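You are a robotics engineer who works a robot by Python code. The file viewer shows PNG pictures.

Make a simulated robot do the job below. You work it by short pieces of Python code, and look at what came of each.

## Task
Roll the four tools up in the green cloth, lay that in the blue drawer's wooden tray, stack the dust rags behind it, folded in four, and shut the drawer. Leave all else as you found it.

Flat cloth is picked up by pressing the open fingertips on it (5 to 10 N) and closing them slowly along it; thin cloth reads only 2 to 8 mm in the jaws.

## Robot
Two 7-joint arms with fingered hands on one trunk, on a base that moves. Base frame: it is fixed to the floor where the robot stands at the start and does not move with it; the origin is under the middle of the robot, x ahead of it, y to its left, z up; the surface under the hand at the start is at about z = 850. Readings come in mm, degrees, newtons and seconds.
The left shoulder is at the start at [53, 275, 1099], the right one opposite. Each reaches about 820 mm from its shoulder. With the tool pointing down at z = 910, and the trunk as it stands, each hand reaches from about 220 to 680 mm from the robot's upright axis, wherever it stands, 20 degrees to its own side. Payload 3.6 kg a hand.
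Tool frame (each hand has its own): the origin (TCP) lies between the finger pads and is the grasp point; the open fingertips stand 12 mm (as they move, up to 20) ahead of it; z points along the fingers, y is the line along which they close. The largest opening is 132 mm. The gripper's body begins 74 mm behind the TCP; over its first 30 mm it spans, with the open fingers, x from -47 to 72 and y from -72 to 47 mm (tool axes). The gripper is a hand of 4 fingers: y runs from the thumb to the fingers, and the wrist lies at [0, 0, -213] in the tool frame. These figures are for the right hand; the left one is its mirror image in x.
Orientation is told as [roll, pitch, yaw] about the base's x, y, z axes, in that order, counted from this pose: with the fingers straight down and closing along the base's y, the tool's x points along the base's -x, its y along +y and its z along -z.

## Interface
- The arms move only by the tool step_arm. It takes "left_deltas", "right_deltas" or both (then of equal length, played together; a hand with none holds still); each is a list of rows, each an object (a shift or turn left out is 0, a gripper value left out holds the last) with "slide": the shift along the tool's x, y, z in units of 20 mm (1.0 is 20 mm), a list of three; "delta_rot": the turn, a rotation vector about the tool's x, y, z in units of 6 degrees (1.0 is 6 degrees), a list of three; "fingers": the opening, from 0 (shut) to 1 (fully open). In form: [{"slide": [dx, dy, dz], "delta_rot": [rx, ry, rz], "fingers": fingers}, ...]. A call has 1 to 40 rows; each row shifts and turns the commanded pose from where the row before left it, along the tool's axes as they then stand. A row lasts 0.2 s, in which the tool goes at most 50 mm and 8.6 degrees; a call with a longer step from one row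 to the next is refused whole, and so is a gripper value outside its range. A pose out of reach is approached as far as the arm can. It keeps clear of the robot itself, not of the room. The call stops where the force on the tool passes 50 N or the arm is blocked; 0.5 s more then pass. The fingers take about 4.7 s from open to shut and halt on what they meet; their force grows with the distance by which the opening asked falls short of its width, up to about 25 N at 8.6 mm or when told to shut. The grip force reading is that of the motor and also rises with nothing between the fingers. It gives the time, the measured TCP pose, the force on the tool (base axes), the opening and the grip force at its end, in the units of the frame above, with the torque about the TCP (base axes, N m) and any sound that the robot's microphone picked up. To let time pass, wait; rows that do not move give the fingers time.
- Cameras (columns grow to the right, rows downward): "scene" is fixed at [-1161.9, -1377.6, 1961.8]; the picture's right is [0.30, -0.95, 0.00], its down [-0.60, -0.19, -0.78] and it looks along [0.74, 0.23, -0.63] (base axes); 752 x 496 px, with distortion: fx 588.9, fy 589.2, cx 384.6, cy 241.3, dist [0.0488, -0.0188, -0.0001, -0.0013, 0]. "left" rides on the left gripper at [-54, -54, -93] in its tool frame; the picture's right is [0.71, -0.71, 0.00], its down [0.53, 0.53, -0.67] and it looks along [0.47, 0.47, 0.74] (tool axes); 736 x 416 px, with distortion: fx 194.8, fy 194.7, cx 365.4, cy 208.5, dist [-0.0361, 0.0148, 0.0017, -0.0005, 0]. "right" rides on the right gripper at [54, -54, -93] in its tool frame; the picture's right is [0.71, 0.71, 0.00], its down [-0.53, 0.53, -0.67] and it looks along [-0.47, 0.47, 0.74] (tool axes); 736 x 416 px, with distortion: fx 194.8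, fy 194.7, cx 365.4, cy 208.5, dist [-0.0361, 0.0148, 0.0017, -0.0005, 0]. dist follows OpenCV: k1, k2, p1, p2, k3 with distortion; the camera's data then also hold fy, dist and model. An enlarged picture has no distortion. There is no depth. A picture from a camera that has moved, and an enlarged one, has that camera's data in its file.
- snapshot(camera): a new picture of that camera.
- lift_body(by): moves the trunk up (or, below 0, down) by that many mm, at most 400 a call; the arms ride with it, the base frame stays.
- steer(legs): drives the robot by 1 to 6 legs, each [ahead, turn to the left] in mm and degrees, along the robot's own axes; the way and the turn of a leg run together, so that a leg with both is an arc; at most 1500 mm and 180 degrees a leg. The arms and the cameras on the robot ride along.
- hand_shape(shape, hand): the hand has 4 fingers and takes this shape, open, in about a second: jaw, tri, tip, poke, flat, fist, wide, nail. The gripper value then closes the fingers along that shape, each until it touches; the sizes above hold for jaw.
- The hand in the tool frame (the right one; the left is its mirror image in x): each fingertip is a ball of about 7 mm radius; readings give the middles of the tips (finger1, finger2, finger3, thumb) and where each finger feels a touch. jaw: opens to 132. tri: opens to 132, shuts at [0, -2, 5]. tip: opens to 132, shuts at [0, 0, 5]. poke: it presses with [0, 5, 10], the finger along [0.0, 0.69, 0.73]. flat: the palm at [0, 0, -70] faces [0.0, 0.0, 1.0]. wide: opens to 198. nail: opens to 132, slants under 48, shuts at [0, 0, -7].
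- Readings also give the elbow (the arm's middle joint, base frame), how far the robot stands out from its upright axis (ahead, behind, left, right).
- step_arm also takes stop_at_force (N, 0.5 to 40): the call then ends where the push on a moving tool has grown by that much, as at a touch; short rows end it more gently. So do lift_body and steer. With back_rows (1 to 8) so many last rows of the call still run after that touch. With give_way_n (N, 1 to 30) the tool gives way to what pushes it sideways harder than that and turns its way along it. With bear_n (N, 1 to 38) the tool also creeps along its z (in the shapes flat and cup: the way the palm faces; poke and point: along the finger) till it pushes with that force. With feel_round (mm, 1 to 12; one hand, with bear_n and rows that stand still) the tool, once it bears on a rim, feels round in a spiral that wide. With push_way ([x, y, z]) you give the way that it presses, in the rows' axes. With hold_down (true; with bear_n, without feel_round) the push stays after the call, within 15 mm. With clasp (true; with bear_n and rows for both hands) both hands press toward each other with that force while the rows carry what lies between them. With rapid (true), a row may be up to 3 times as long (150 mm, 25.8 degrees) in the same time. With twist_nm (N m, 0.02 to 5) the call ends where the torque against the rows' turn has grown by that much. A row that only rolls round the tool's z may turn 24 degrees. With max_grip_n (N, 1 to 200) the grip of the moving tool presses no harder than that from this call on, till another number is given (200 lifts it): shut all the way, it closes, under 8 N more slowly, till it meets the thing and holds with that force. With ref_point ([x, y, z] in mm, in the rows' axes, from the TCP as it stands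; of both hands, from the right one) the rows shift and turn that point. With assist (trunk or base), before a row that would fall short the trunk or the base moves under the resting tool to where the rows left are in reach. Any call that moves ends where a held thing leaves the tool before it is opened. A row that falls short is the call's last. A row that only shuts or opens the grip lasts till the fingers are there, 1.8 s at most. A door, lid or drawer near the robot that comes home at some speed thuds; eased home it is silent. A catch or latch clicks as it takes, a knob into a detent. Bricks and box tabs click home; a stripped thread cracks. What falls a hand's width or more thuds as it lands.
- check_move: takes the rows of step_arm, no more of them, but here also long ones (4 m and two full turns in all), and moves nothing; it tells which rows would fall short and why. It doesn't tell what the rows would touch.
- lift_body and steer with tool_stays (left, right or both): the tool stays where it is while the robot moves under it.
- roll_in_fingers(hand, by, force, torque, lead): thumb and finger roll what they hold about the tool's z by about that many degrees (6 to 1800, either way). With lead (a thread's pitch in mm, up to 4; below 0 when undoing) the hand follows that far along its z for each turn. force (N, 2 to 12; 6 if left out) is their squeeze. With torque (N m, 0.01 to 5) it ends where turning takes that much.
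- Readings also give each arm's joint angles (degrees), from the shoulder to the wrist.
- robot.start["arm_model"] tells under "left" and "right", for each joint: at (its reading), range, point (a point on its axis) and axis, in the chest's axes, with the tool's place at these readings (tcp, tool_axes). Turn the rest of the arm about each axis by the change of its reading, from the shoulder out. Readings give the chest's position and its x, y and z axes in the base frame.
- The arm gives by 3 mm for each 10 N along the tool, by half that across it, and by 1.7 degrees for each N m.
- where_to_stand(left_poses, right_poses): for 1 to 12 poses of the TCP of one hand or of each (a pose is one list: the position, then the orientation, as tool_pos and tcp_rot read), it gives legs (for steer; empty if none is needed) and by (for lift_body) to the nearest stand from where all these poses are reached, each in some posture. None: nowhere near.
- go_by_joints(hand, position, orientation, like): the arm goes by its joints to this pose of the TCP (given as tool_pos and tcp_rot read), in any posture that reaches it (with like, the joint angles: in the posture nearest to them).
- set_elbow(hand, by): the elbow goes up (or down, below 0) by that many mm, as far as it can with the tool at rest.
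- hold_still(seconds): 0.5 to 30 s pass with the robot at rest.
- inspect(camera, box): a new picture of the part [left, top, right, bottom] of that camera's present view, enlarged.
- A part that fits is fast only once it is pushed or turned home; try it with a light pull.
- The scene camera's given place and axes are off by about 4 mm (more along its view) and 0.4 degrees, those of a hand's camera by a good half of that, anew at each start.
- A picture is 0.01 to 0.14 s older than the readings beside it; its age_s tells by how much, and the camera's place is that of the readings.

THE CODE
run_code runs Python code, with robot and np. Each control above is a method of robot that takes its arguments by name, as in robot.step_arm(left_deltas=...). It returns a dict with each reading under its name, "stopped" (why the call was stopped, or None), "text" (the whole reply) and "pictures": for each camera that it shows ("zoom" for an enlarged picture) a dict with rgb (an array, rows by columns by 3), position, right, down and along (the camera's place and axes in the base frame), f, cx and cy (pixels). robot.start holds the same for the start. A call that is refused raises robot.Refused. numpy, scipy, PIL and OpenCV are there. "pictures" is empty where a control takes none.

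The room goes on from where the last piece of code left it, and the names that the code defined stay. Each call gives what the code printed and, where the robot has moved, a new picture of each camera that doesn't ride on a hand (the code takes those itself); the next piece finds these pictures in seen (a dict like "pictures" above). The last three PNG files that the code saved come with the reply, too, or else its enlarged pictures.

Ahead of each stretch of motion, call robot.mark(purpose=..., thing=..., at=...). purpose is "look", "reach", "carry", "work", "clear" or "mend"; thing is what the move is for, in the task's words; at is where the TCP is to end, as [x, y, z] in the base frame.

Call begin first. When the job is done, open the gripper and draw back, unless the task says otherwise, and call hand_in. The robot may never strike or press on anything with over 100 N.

Request:
begin()

```text
The code runs in /workdir/runs/start0.
time_s: 0.0
left_tool_pos: [310.6, 490.0, 979.0]
left_tcp_rot: [0.4, 0.3, 0.2]
left_force: [0.0, 0.0, 0.0]
left_wrist_torque: [0.0, 0.0, 0.0]
left_gripper_width: 131.8
left_grasp_force: 0.1
left_shape: jaw
left_fingertips: [[-73.2, 0.2, 4.6], [-0.7, 73.7, 4.6], [73.1, -0.4, 4.8], [0.3, -71.9, 4.7]]
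left_joint angles: [107.1, 3.5, 96.7, 120.9, -104.3, -96.5, -14.3]
left_elbow: [354.8, 205.1, 1152.1]
right_tool_pos: [354.7, 25.3, 980.6]
right_tcp_rot: [0.3, -0.5, -0.2]
right_force: [0.0, 0.0, 0.0]
right_wrist_torque: [0.0, 0.0, 0.0]
right_gripper_width: 131.8
right_grasp_force: 0.0
right_shape: jaw
right_fingertips: [[72.3, -0.5, 5.3], [-0.2, 71.6, 5.3], [-71.5, 0.1, 5.5], [0.6, -72.9, 5.4]]
right_joint angles: [101.5, 23.7, -64.4, 99.2, 100.2, -97.2, 7.9]
right_elbow: [362.3, -262.0, 1153.0]
trunk travel left (down, up): [-353.0, 323.0]
robot x, y, heading: [0.2, 3.4, 0.2]
stands out: [430.0, 250.0, 570.0, 350.0]
chest position: [13.8, -0.0, 1075.2]
chest axes: [[0.9981, 0.0, -0.062], [0.0, 1.0, 0.0], [0.062, 0.0, 0.9981]]
at 0 s; pictures: scene
```

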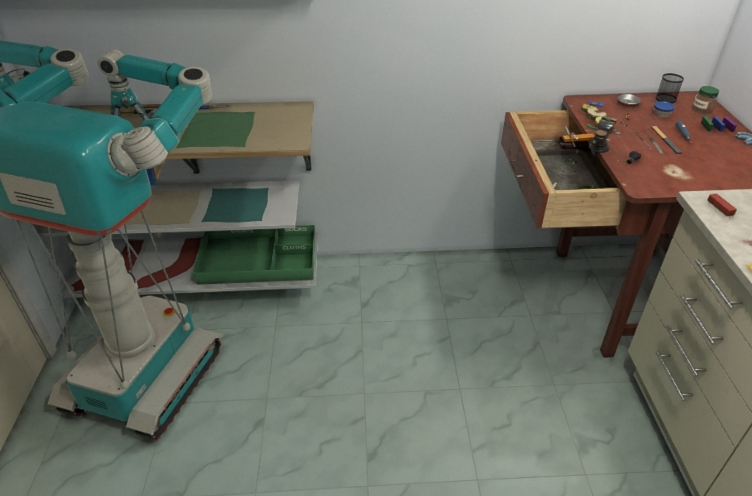

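```python
from PIL import Image
import cv2, json
print(robot.start.keys())
print(robot.start.get('arm_model'))
def save(p,name,scale=1):
    im=Image.fromarray(p['rgb'])
    if scale!=1: im=im.resize((int(im.width*scale),int(im.height*scale)),Image.LANCZOS)
    im.save(name)
L=robot.snapshot(camera='left'); R=robot.snapshot(camera='right')
print(L['text']); print(L['pictures'].keys())
for k,v in L['pictures']['left'].items():
    if k!='rgb': print(k,v)
save(L['pictures']['left'],'l.png',2); save(R['pictures']['right'],'r.png',2)
z=robot.inspect(camera='scene',box=[40,70,340,300]); save(z['pictures']['zoom'],'z.png')
```

```text
dict_keys(['stopped', 'text', 'time_s', 'left_tool_pos', 'left_tcp_rot', 'left_force', 'left_wrist_torque', 'left_gripper_width', 'left_grasp_force', 'left_shape', 'left_fingertips', 'left_joint angles', 'left_elbow', 'right_tool_pos', 'right_tcp_rot', 'right_force', 'right_wrist_torque', 'right_gripper_width', 'right_grasp_force', 'right_shape', 'right_fingertips', 'right_joint angles', 'right_elbow', 'trunk travel left (down, up)', 'robot x, y, heading', 'stands out', 'chest position', 'chest axes', 'pictures', 'arm_model'])
{'left': {'at': [107.15, 3.53, 96.7, 120.91, -104.32, -96.45, -14.25], 'range': [[-66.0, 170.0], [-23.0, 147.0], [-147.0, 147.0], [2.0, 144.0], [-164.0, 164.0], [-115.0, 115.0], [-172.0, 172.0]], 'point': [[18.9, 214.5, 1.5], [38.1, 274.9, 26.3], [124.9, 245.8, 45.5], [335.2, 205.3, 97.4], [338.8, 300.2, 115.9], [288.8, 488.4, 136.4], [292.0, 488.8, 81.5]], 'axis': [[0.0003, -0.9553, -0.2955], [-0.2957, -0.2824, 0.9126], [-0.9283, 0.3102, -0.2048], [-0.2674, -0.1745, 0.9477], [0.2553, -0.9611, -0.105], [0.9664, 0.2504, 0.0578], [-0.0578, -0.0074, 0.9983]], 'slides': [False, False, False, False, False, False, False], 'tcp':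 [301.1, 490.0, -76.1], 'tool_axes': [[-0.9983, -0.0043, -0.0578], [-0.0047, 1.0, 0.0072], [0.0578, 0.0074, -0.9983]]}, 'right': {'at': [101.48, 23.66, -64.41, 99.19, 100.23, -97.25, 7.87], 'range': [[-66.0, 170.0], [-23.0, 147.0], [-147.0, 147.0], [2.0, 144.0], [-164.0, 164.0], [-115.0, 115.0], [-172.0, 172.0]], 'point': [[18.9, -214.6, 1.4], [38.5, -275.5, 24.5], [129.7, -280.1, 45.4], [342.7, -262.1, 98.7], [357.7, -168.4, 117.1], [329.8, 24.0, 140.8], [333.7, 24.3, 85.9]], 'axis': [[-0.0003, -0.9553, 0.2955], [0.1999, -0.2896, -0.9361], [0.9736, -0.0492, 0.2231], [-0.2281, -0.1517, 0.9618], [-0.1421, 0.9824, 0.1212], [0.9884, 0.1342, 0.0709], [0.0709, 0.0049, -0.9975]], 'slides': [False, False, False, False, False, False, False], 'tcp': [344.9, 25.1, -71.5], 'tool_axes': [[-0.9975, 0.0028, -0.0709], [0.0024, 1.0, 0.0051], [0.0709, 0.0049, -0.9975]]}}
taken
dict_keys(['left'])
position [ 365.1  434.9 1071.6]
right [-7.035e-01 -7.107e-01  6.000e-04]
down [-0.5241  0.5194  0.6749]
along [-0.48    0.4745 -0.7379]
f 194.8
cx 365.4
cy 208.5
fy 194.7
dist [-0.0361  0.0148  0.0017 -0.0005  0.    ]
model radial
age_s 0.041
at 0 s; pictures: l.png, r.png, z.png
```

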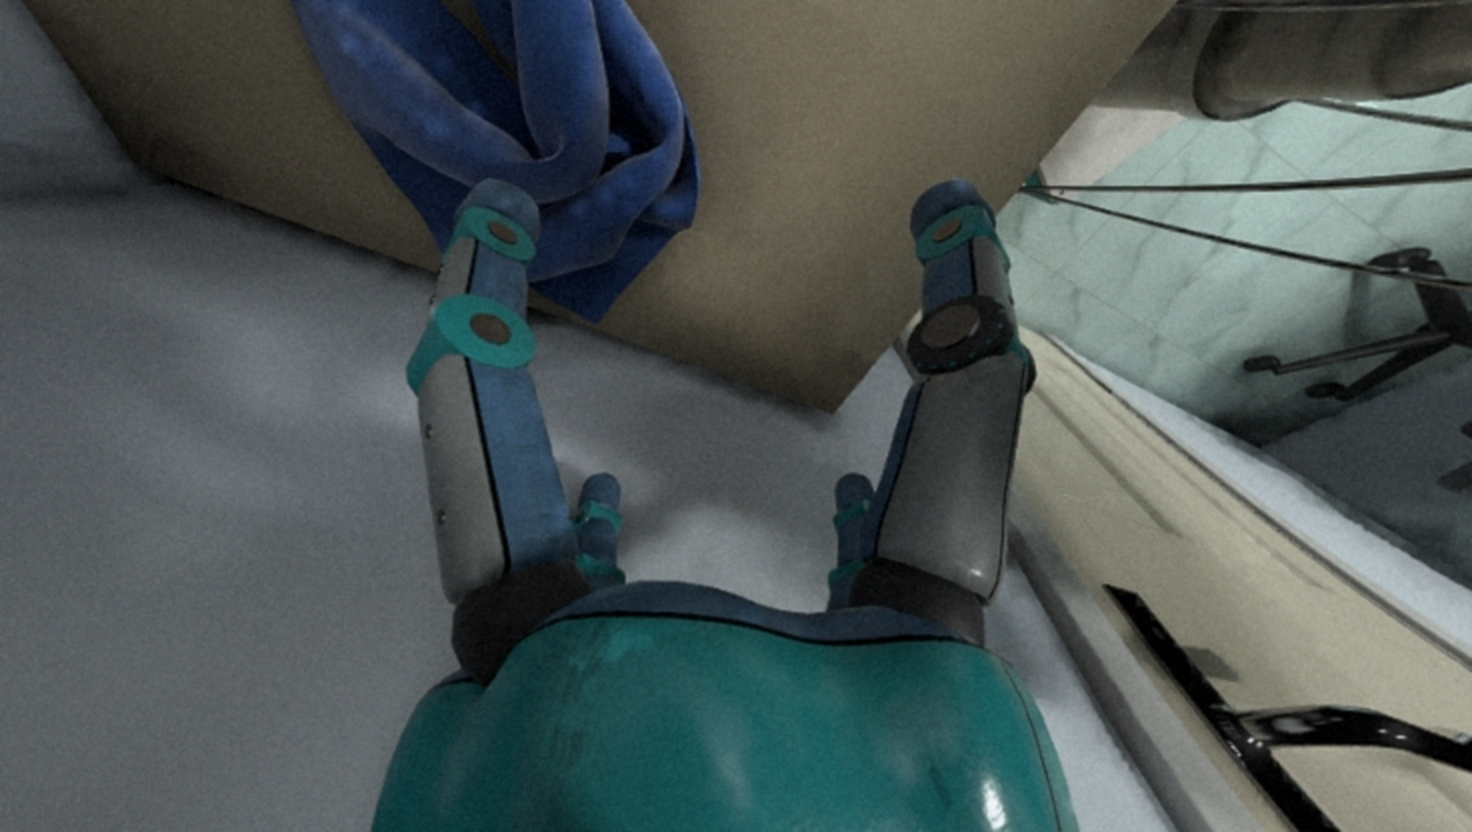

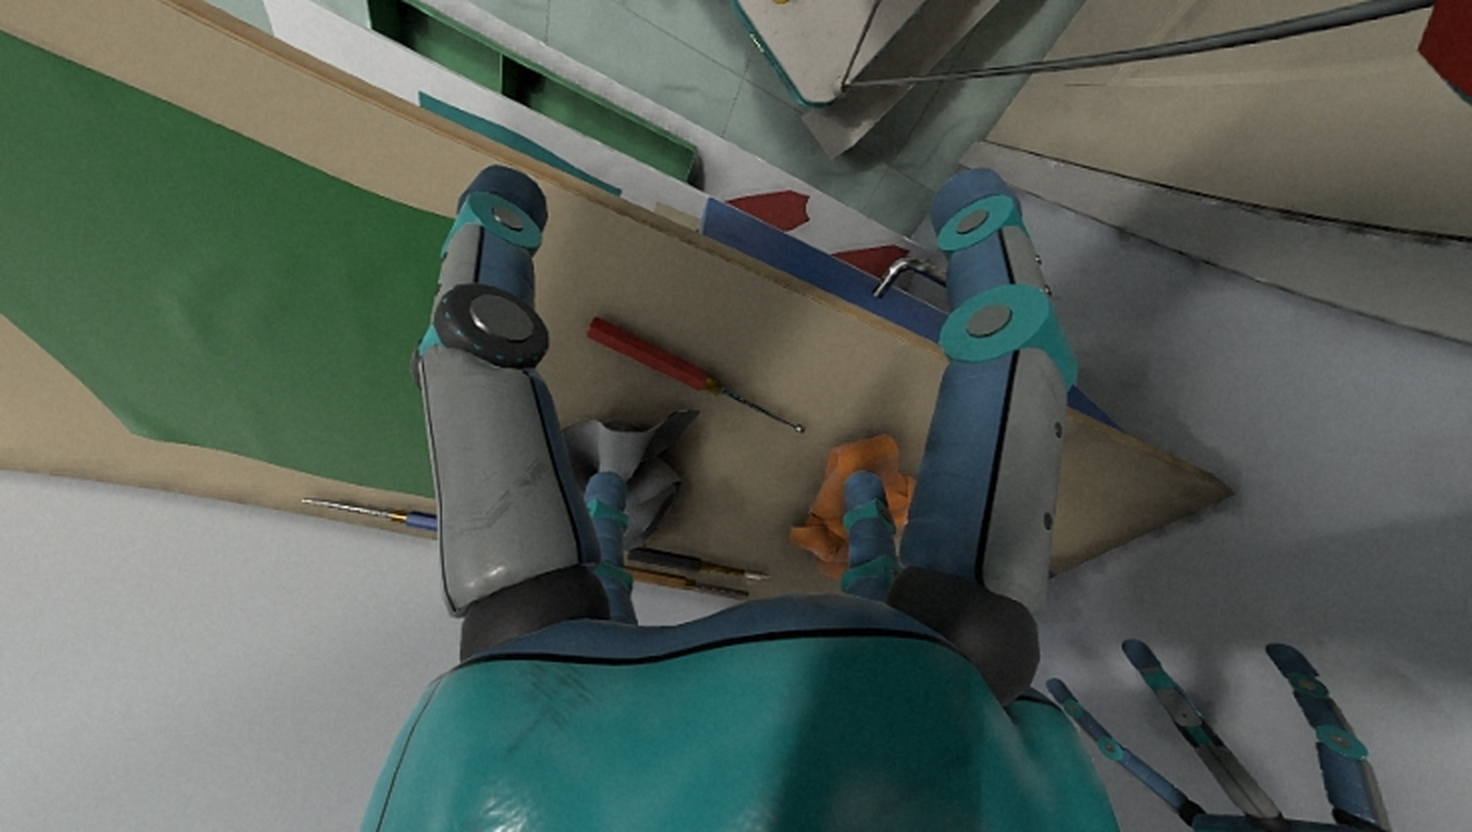

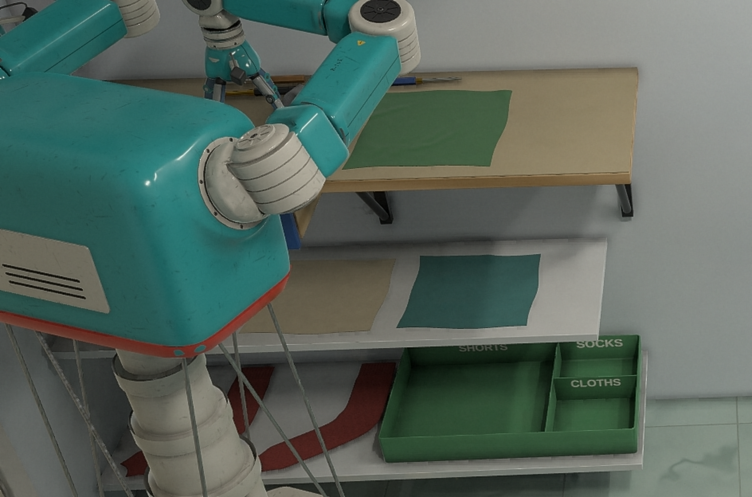

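```python
def camM(p):
    Rm=np.array([p['right'],p['down'],p['along']],float)
    return Rm,np.array(p['position'],float)
def Kd(p):
    K=np.array([[p['f'],0,p['cx']],[0,p.get('fy',p['f']),p['cy']],[0,0,1]],float)
    d=np.array(p.get('dist',[0,0,0,0,0]) if p.get('dist',None) is not None else [0]*5,float)
    return K,d
def proj(p,X):
    Rm,c=camM(p);K,d=Kd(p)
    X=np.asarray(X,float).reshape(-1,3)
    Y=(X-c)@Rm.T
    x=Y[:,0]/Y[:,2];y=Y[:,1]/Y[:,2]
    r2=x*x+y*y
    k1,k2,p1,p2,k3=d
    f=1+k1*r2+k2*r2**2+k3*r2**3
    xd=x*f+2*p1*x*y+p2*(r2+2*x*x); yd=y*f+p1*(r2+2*y*y)+2*p2*x*y
    uv=np.stack([K[0,0]*xd+K[0,2],K[1,1]*yd+K[1,2]],1)
    uv[(Y[:,2]<=0)|(r2>7)]=-1e4
    return uv
def ray(p,u,v):
    Rm,c=camM(p);K,d=Kd(p)
    n=cv2.undistortPointsIter(np.array([[[u,v]]],float),K,d,None,None,(cv2.TERM_CRITERIA_COUNT|cv2.TERM_CRITERIA_EPS,100,1e-9))[0,0]
    r=np.array([n[0],n[1],1])@Rm
    return c,r/np.linalg.norm(r)
def hit(p,u,v,z):
    c,r=ray(p,u,v); return c+r*(z-c[2])/r[2]
def tri(obs):
    A=np.zeros((3,3));b=np.zeros(3);rs=[]
    for p,u,v in obs:
        c,r=ray(p,u,v);M=np.eye(3)-np.outer(r,r);A+=M;b+=M@c;rs.append((c,M))
    X=np.linalg.solve(A,b)
    return X,[float(np.linalg.norm(M@(X-c))) for c,M in rs]
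def ortho(p,z,xr,yr,s=1.0,ang=0,grid=50,name=None,gain=1.0):
    # picture: up = +a (frame rotated by ang), left = +b
    a=np.arange(xr[1],xr[0],-1/s);b=np.arange(yr[1],yr[0],-1/s)
    A,B=np.meshgrid(a,b,indexing='ij')
    ca,sa=np.cos(np.radians(ang)),np.sin(np.radians(ang))
    X=np.stack([A*ca-B*sa,A*sa+B*ca,np.full(A.shape,float(z))],-1)
    uv=proj(p,X).reshape(A.shape+(2,)).astype(np.float32)
    im=cv2.remap(np.ascontiguousarray(p['rgb']),uv[...,0],uv[...,1],cv2.INTER_CUBIC)
    im=np.clip(im.astype(float)*gain,0,255).astype(np.uint8)
    if grid:
        ov=im.copy()
        for g in range(int(np.ceil(xr[0]/grid)*grid),int(xr[1]),grid):
            r=int(round((xr[1]-g)*s));cv2.line(ov,(0,r),(im.shape[1],r),(255,255,255),1)
        for g in range(int(np.ceil(yr[0]/grid)*grid),int(yr[1]),grid):
            r=int(round((yr[1]-g)*s));cv2.line(ov,(r,0),(r,im.shape[0]),(255,255,255),1)
        im=cv2.addWeighted(im,0.8,ov,0.2,0)
        for g in range(int(np.ceil(xr[0]/grid)*grid),int(xr[1]),grid):
            r=int(round((xr[1]-g)*s));cv2.putText(im,str(g),(2,r-2),0,0.4,(255,255,0),1)
        for g in range(int(np.ceil(yr[0]/grid)*grid),int(yr[1]),grid):
            r=int(round((yr[1]-g)*s));cv2.putText(im,str(g),(r+2,12),0,0.4,(255,255,0),1)
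    if name: Image.fromarray(im).save(name)
    return im
pL0=L['pictures']['left'];pR0=R['pictures']['right'];pS0=robot.start['pictures']['scene']
zS0=z['pictures']['zoom']
ortho(pR0,850,(100,800),(-600,700),1.1,name='a.png',gain=1.3)
ortho(pL0,850,(100,800),(-200,1100),1.1,name='b.png',gain=1.3)
ortho(zS0,850,(100,800),(-700,600),1.1,name='c.png',gain=1.3)
print({k:v for k,v in zS0.items() if k!='rgb'})
```

```text
{'position': array([-1161.9, -1377.6,  1961.8]), 'right': array([ 0.3018, -0.9534,  0.    ]), 'down': array([-0.6015, -0.1904, -0.7758]), 'along': array([ 0.7397,  0.2342, -0.6309]), 'f': 1278.2, 'cx': 791.9, 'cy': 369.8, 'age_s': 0.06}
at 0 s; pictures: a.png, b.png, c.png
```

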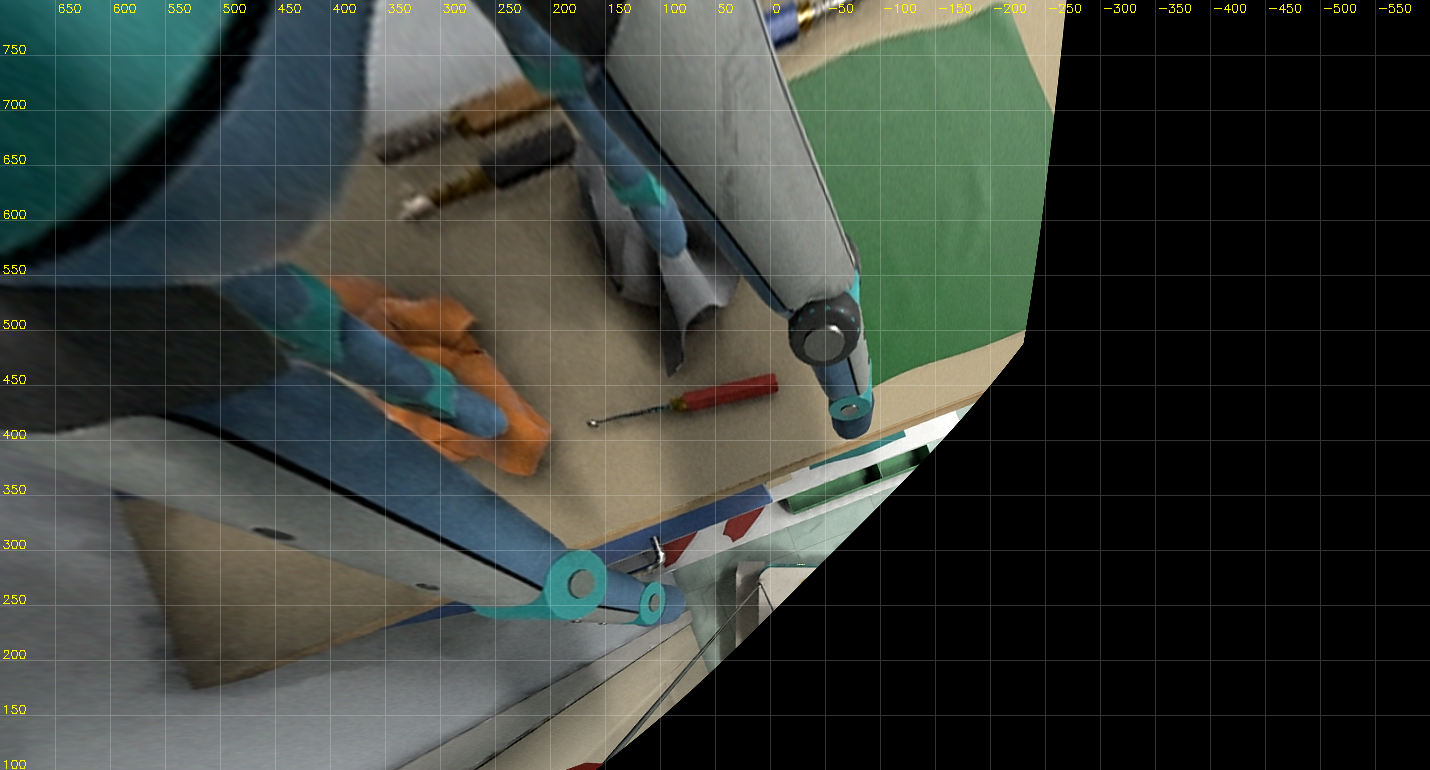

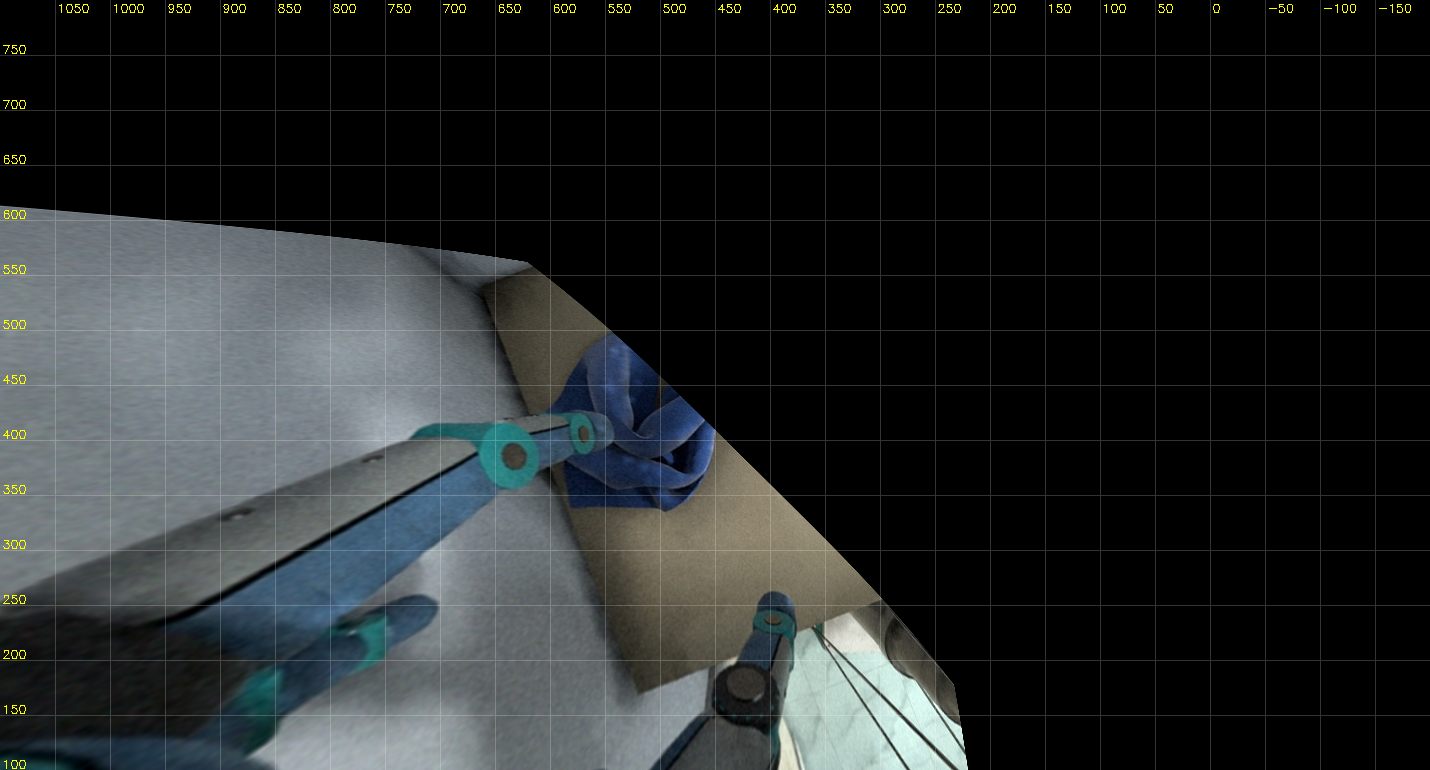

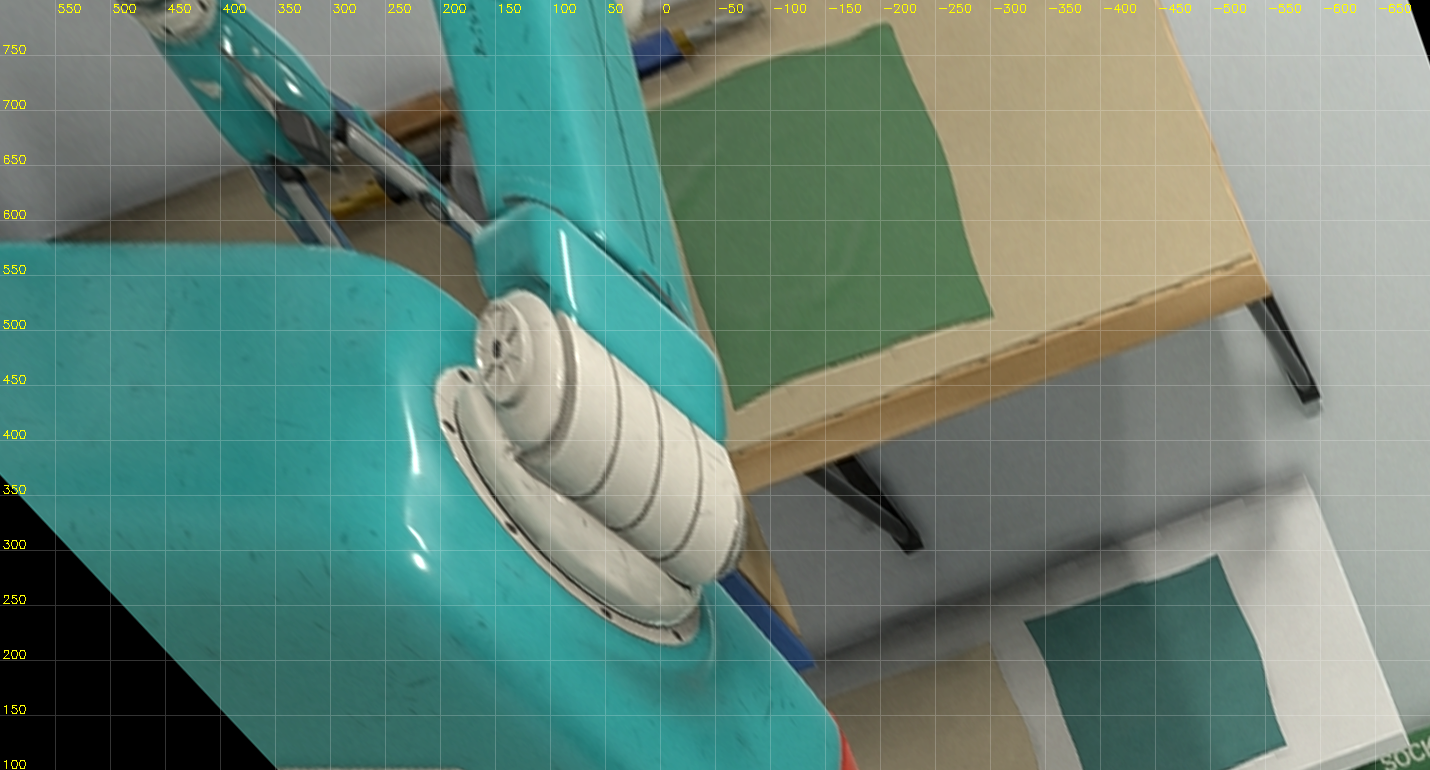

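```python
def zoom(cam,box,name=None,gain=1.0,scale=1):
    r=robot.inspect(camera=cam,box=box);p=r['pictures']['zoom']
    if name:
        im=np.clip(p['rgb'].astype(float)*gain,0,255).astype(np.uint8)
        im=Image.fromarray(im)
        if scale!=1: im=im.resize((int(im.width*scale),int(im.height*scale)),Image.LANCZOS)
        im.save(name)
    return p
zr1=zoom('right',[270,130,490,310],'a.png',1.5,2)
zr2=zoom('right',[300,60,620,260],'b.png',1.5,2)
zl1=zoom('left',[120,0,420,180],'c.png',1.5,2)
```

```text
at 0 s; pictures: a.png, b.png, c.png
```

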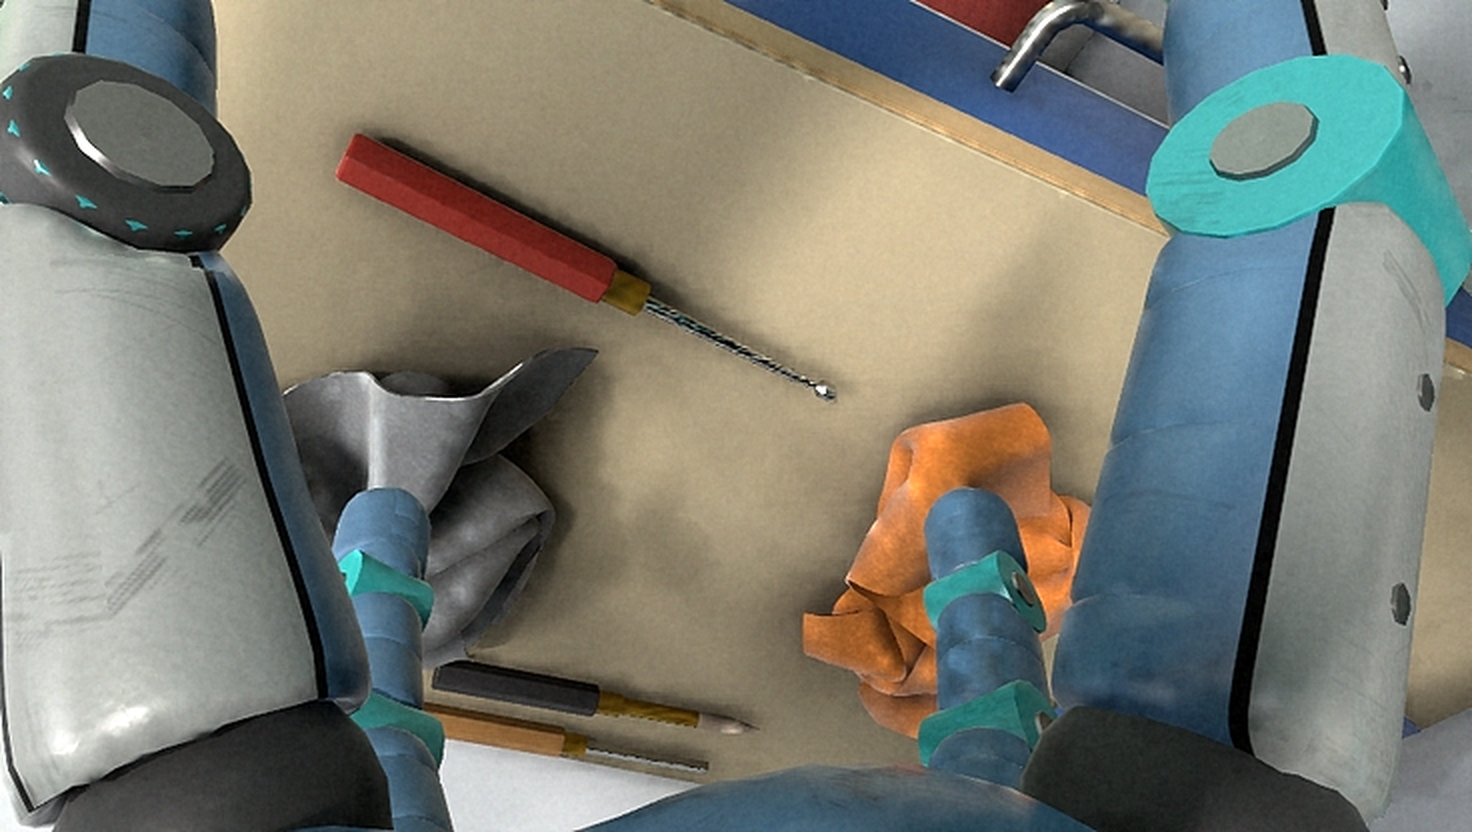

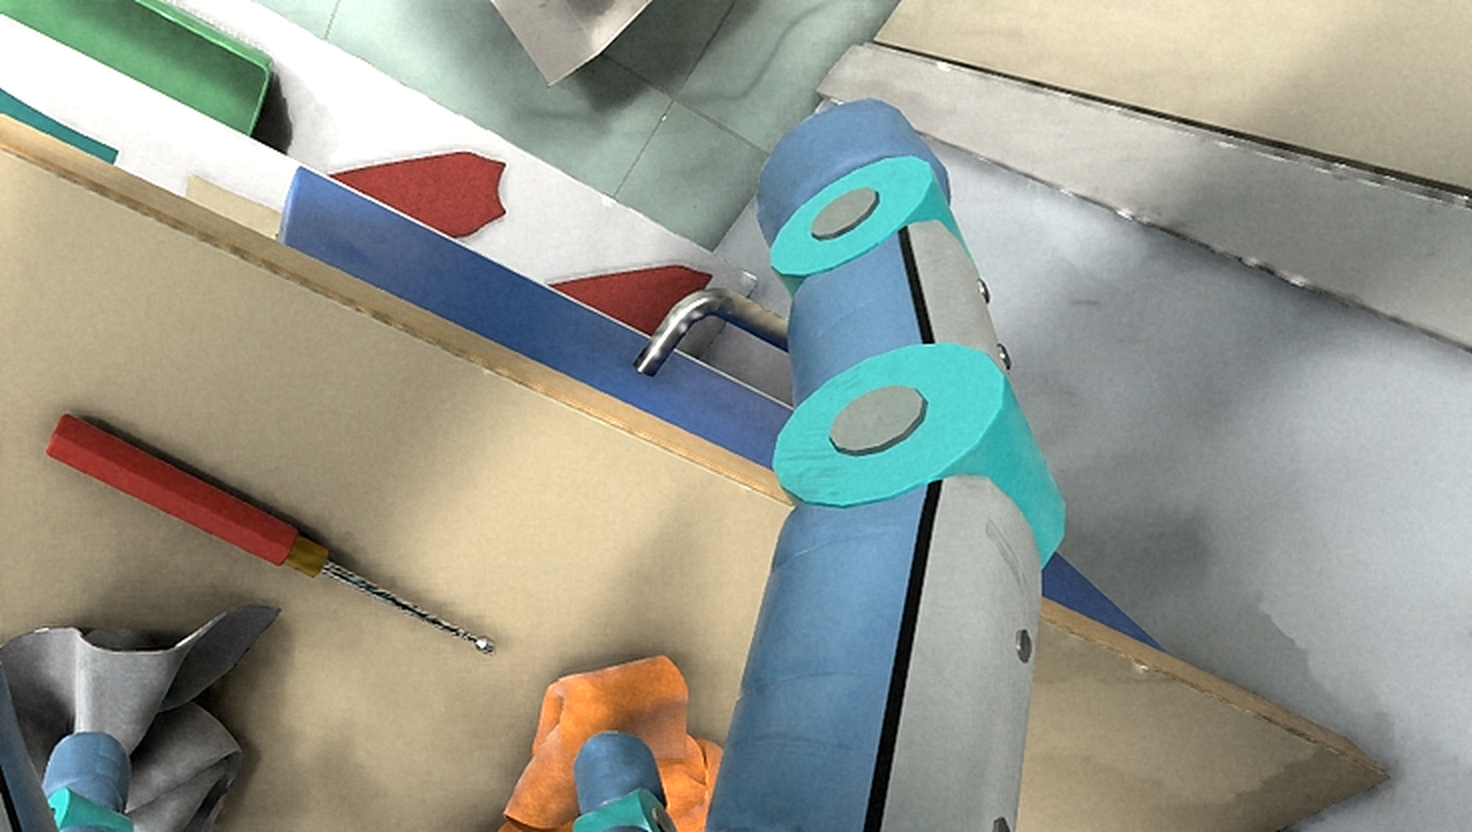

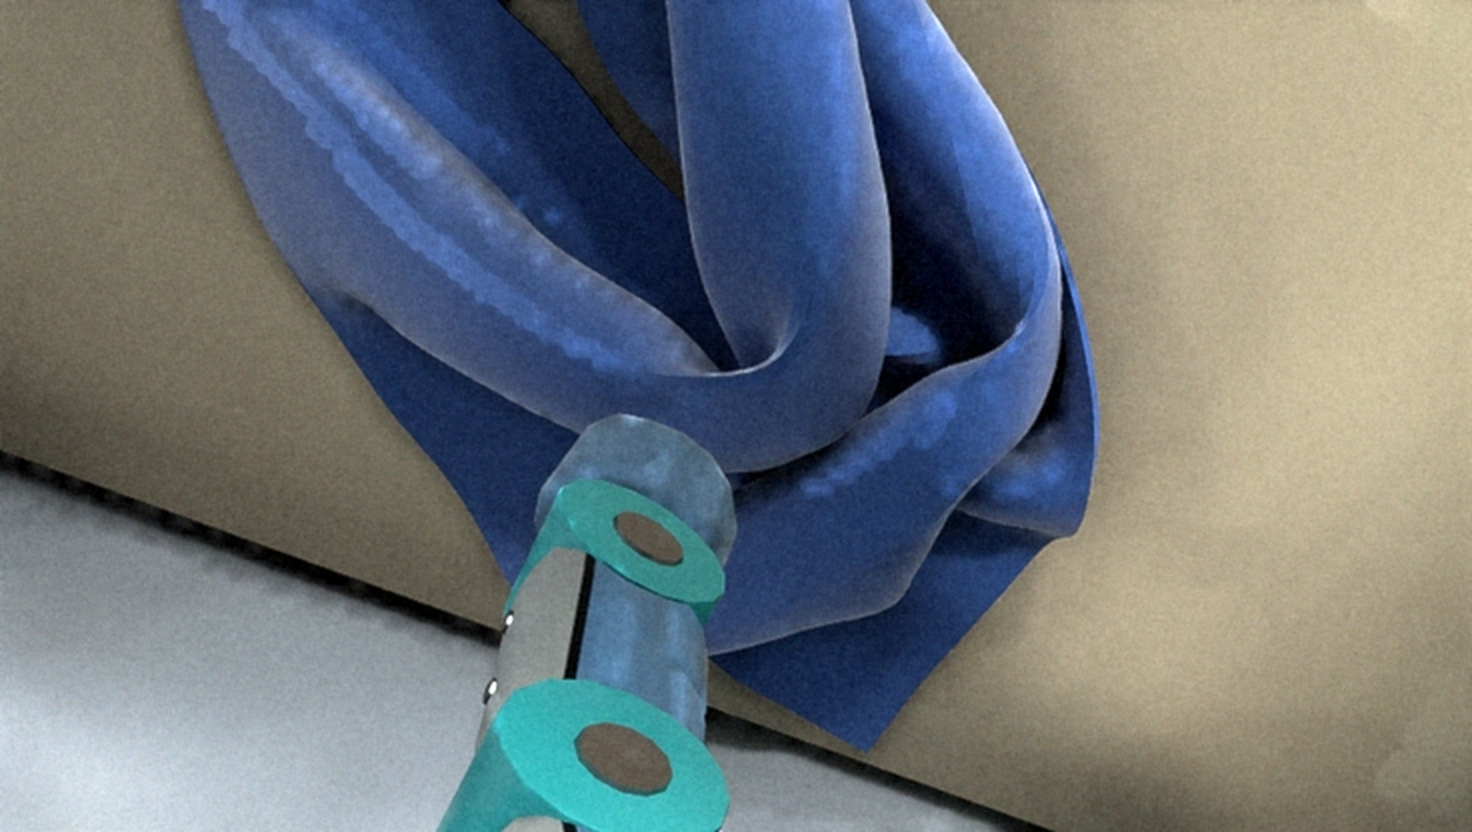

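```python
s1=zoom('scene',[0,30,200,160],'a.png',1.2,2)
s2=zoom('scene',[40,140,330,300],'b.png',1.2,2)
s3=zoom('scene',[490,60,752,260],'c.png',1.2,2)
```

```text
at 0 s; pictures: a.png, b.png, c.png
```

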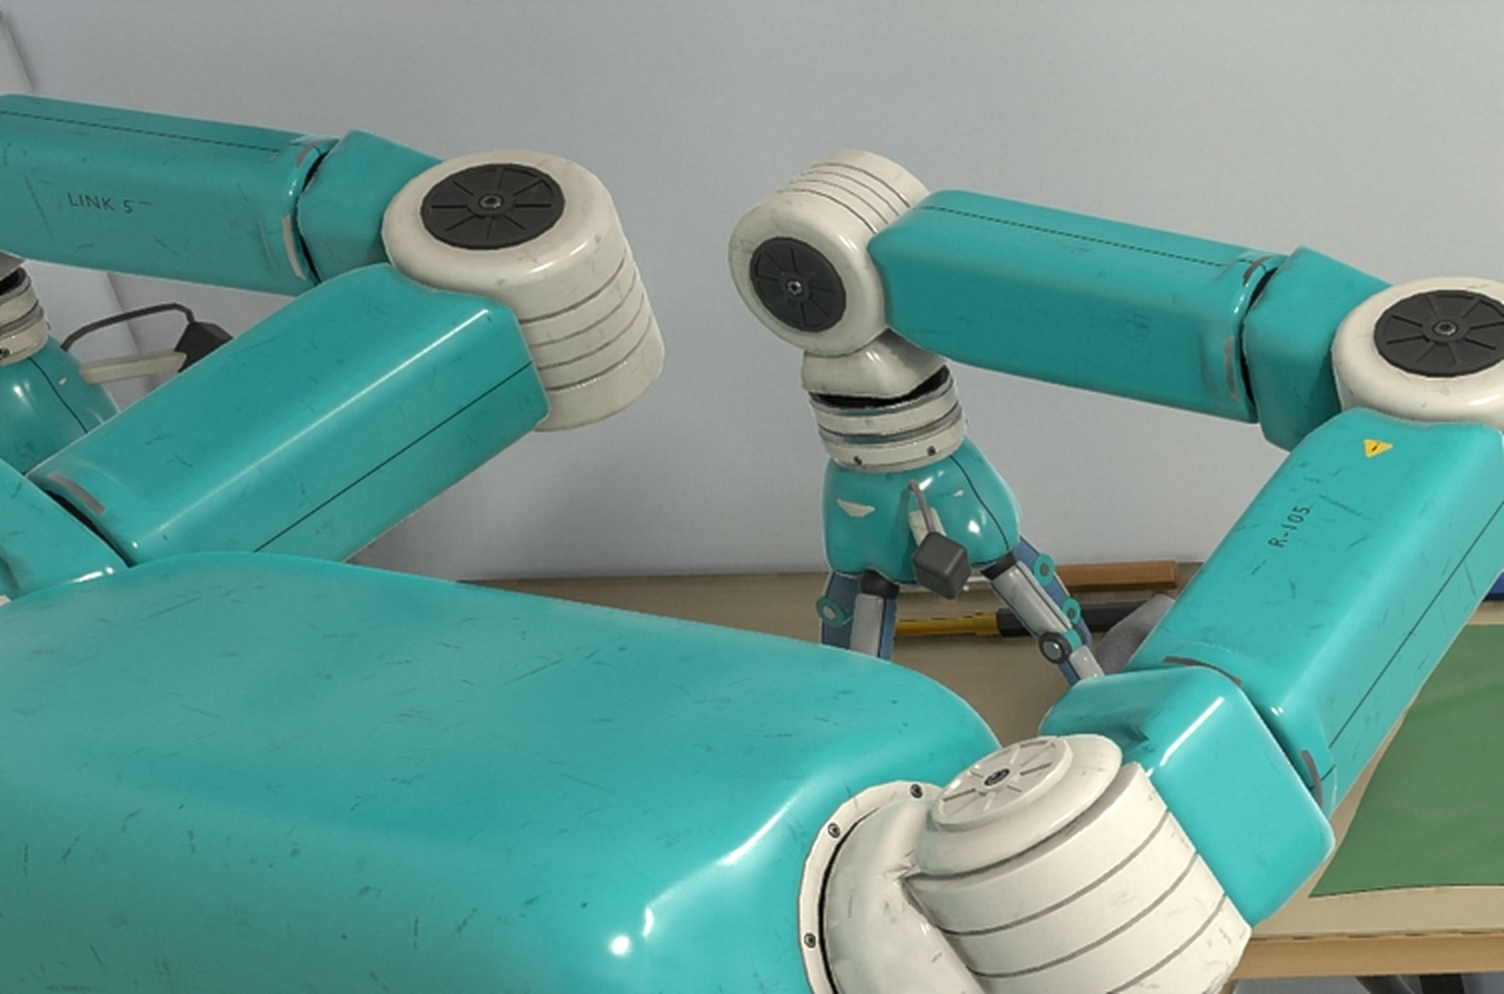

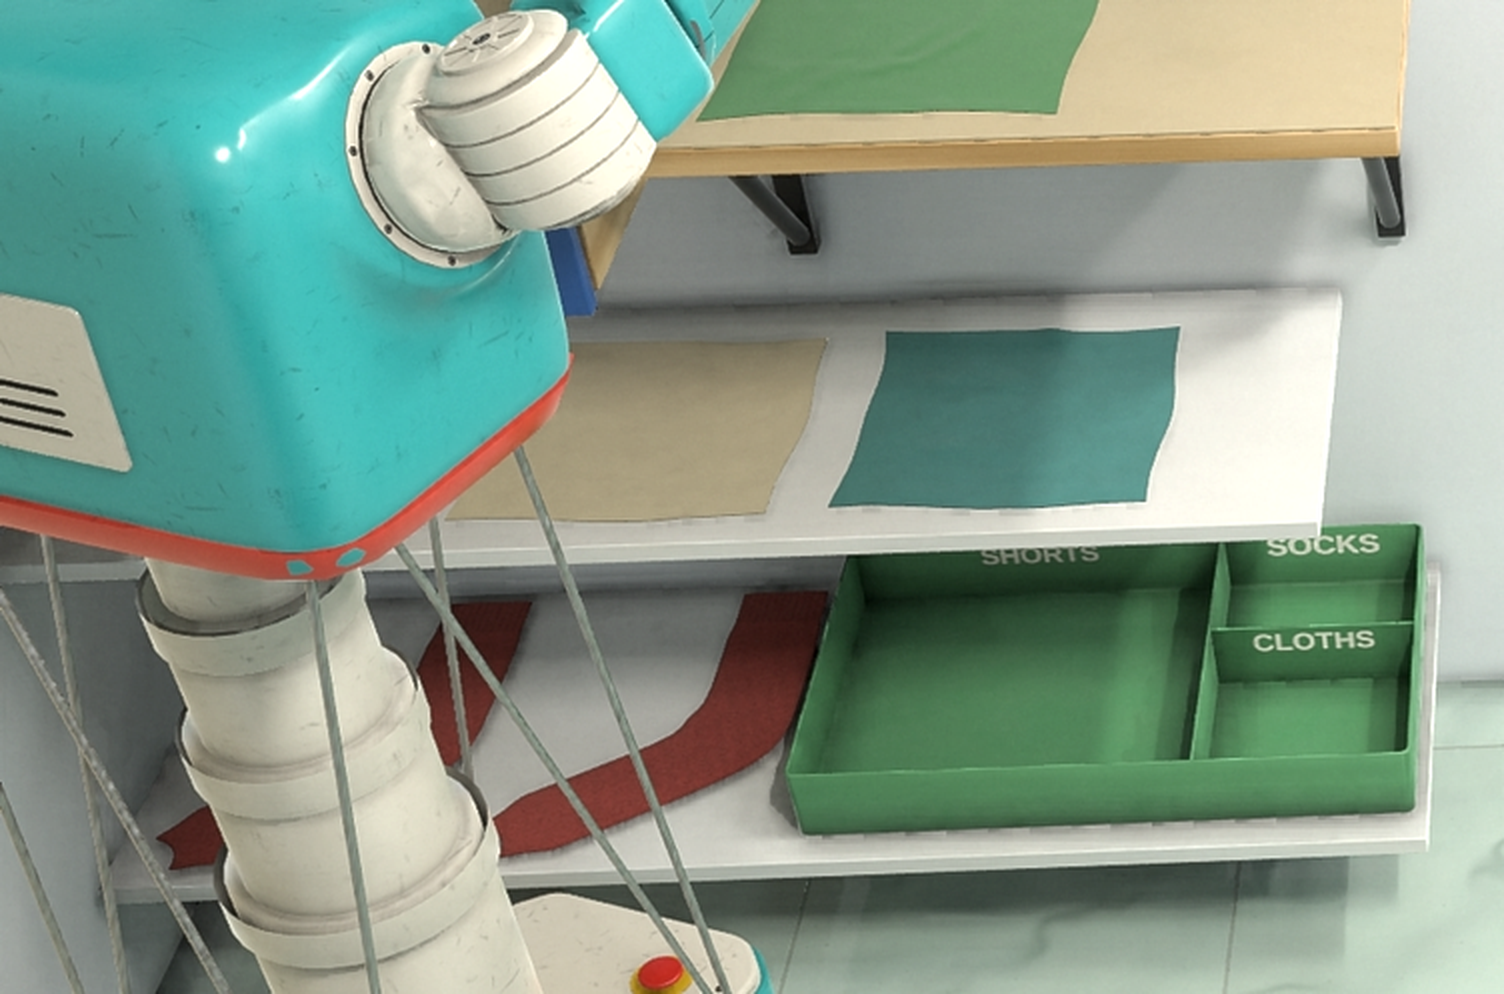

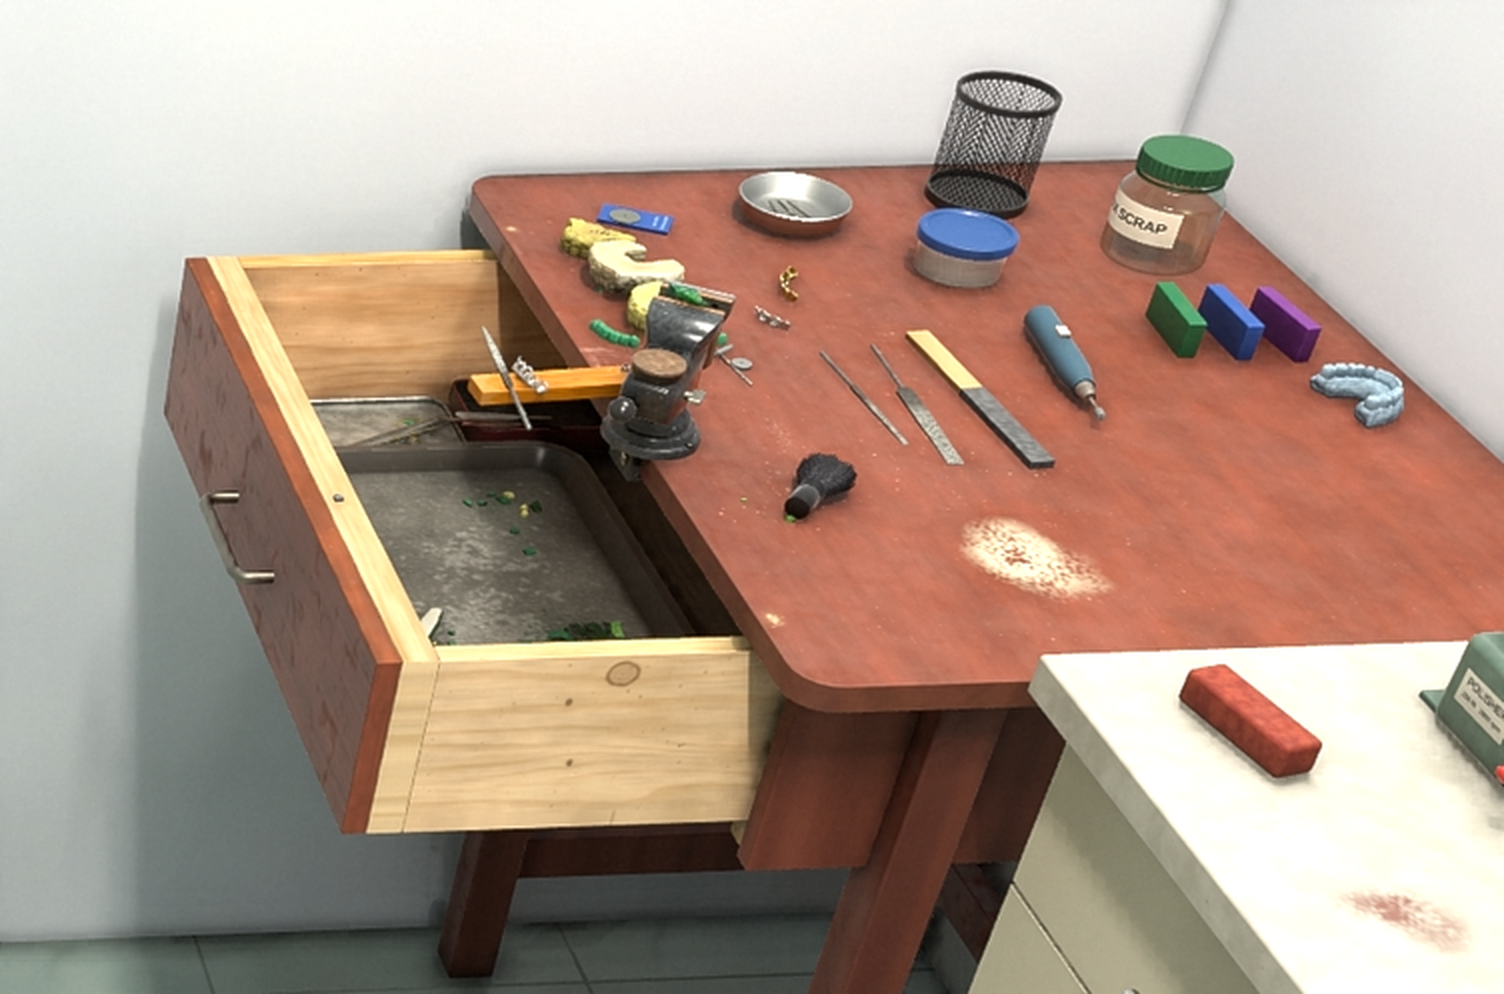

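```python
ANG=20.0
def toS(X):
    X=np.asarray(X,float);c,s=np.cos(np.radians(ANG)),np.sin(np.radians(ANG))
    return np.stack([X[...,0]*c+X[...,1]*s,-X[...,0]*s+X[...,1]*c,X[...,2]],-1)
def toB(X):
    X=np.asarray(X,float);c,s=np.cos(np.radians(ANG)),np.sin(np.radians(ANG))
    return np.stack([X[...,0]*c-X[...,1]*s,X[...,0]*s+X[...,1]*c,X[...,2]],-1)
np.set_printoptions(precision=1,suppress=True)
s4=zoom('scene',[150,80,330,190],'a.png',1.2,2)
s5=zoom('scene',[0,0,340,120],'b.png',1.2,2)
zr3=zoom('right',[0,0,260,290],'c.png',1.5,2)
# floor/wall line
for u,v in [(330,255),(490,250),(560,247)]: print(toS(hit(pS0,u,v,0)))
# shelf corner
print(tri([(pL0,834/2,411/2),(pR0,1232/2,492/2)]))
```

```text
[ 748.1 -714.9    0. ]
[  752.9 -1542.1     0. ]
[  761.8 -1909.2     0. ]
(array([174.6, 515.5, 853.1]), [1.3699469292938287, 1.3699469292936859])
at 0 s; pictures: a.png, b.png, c.png
```

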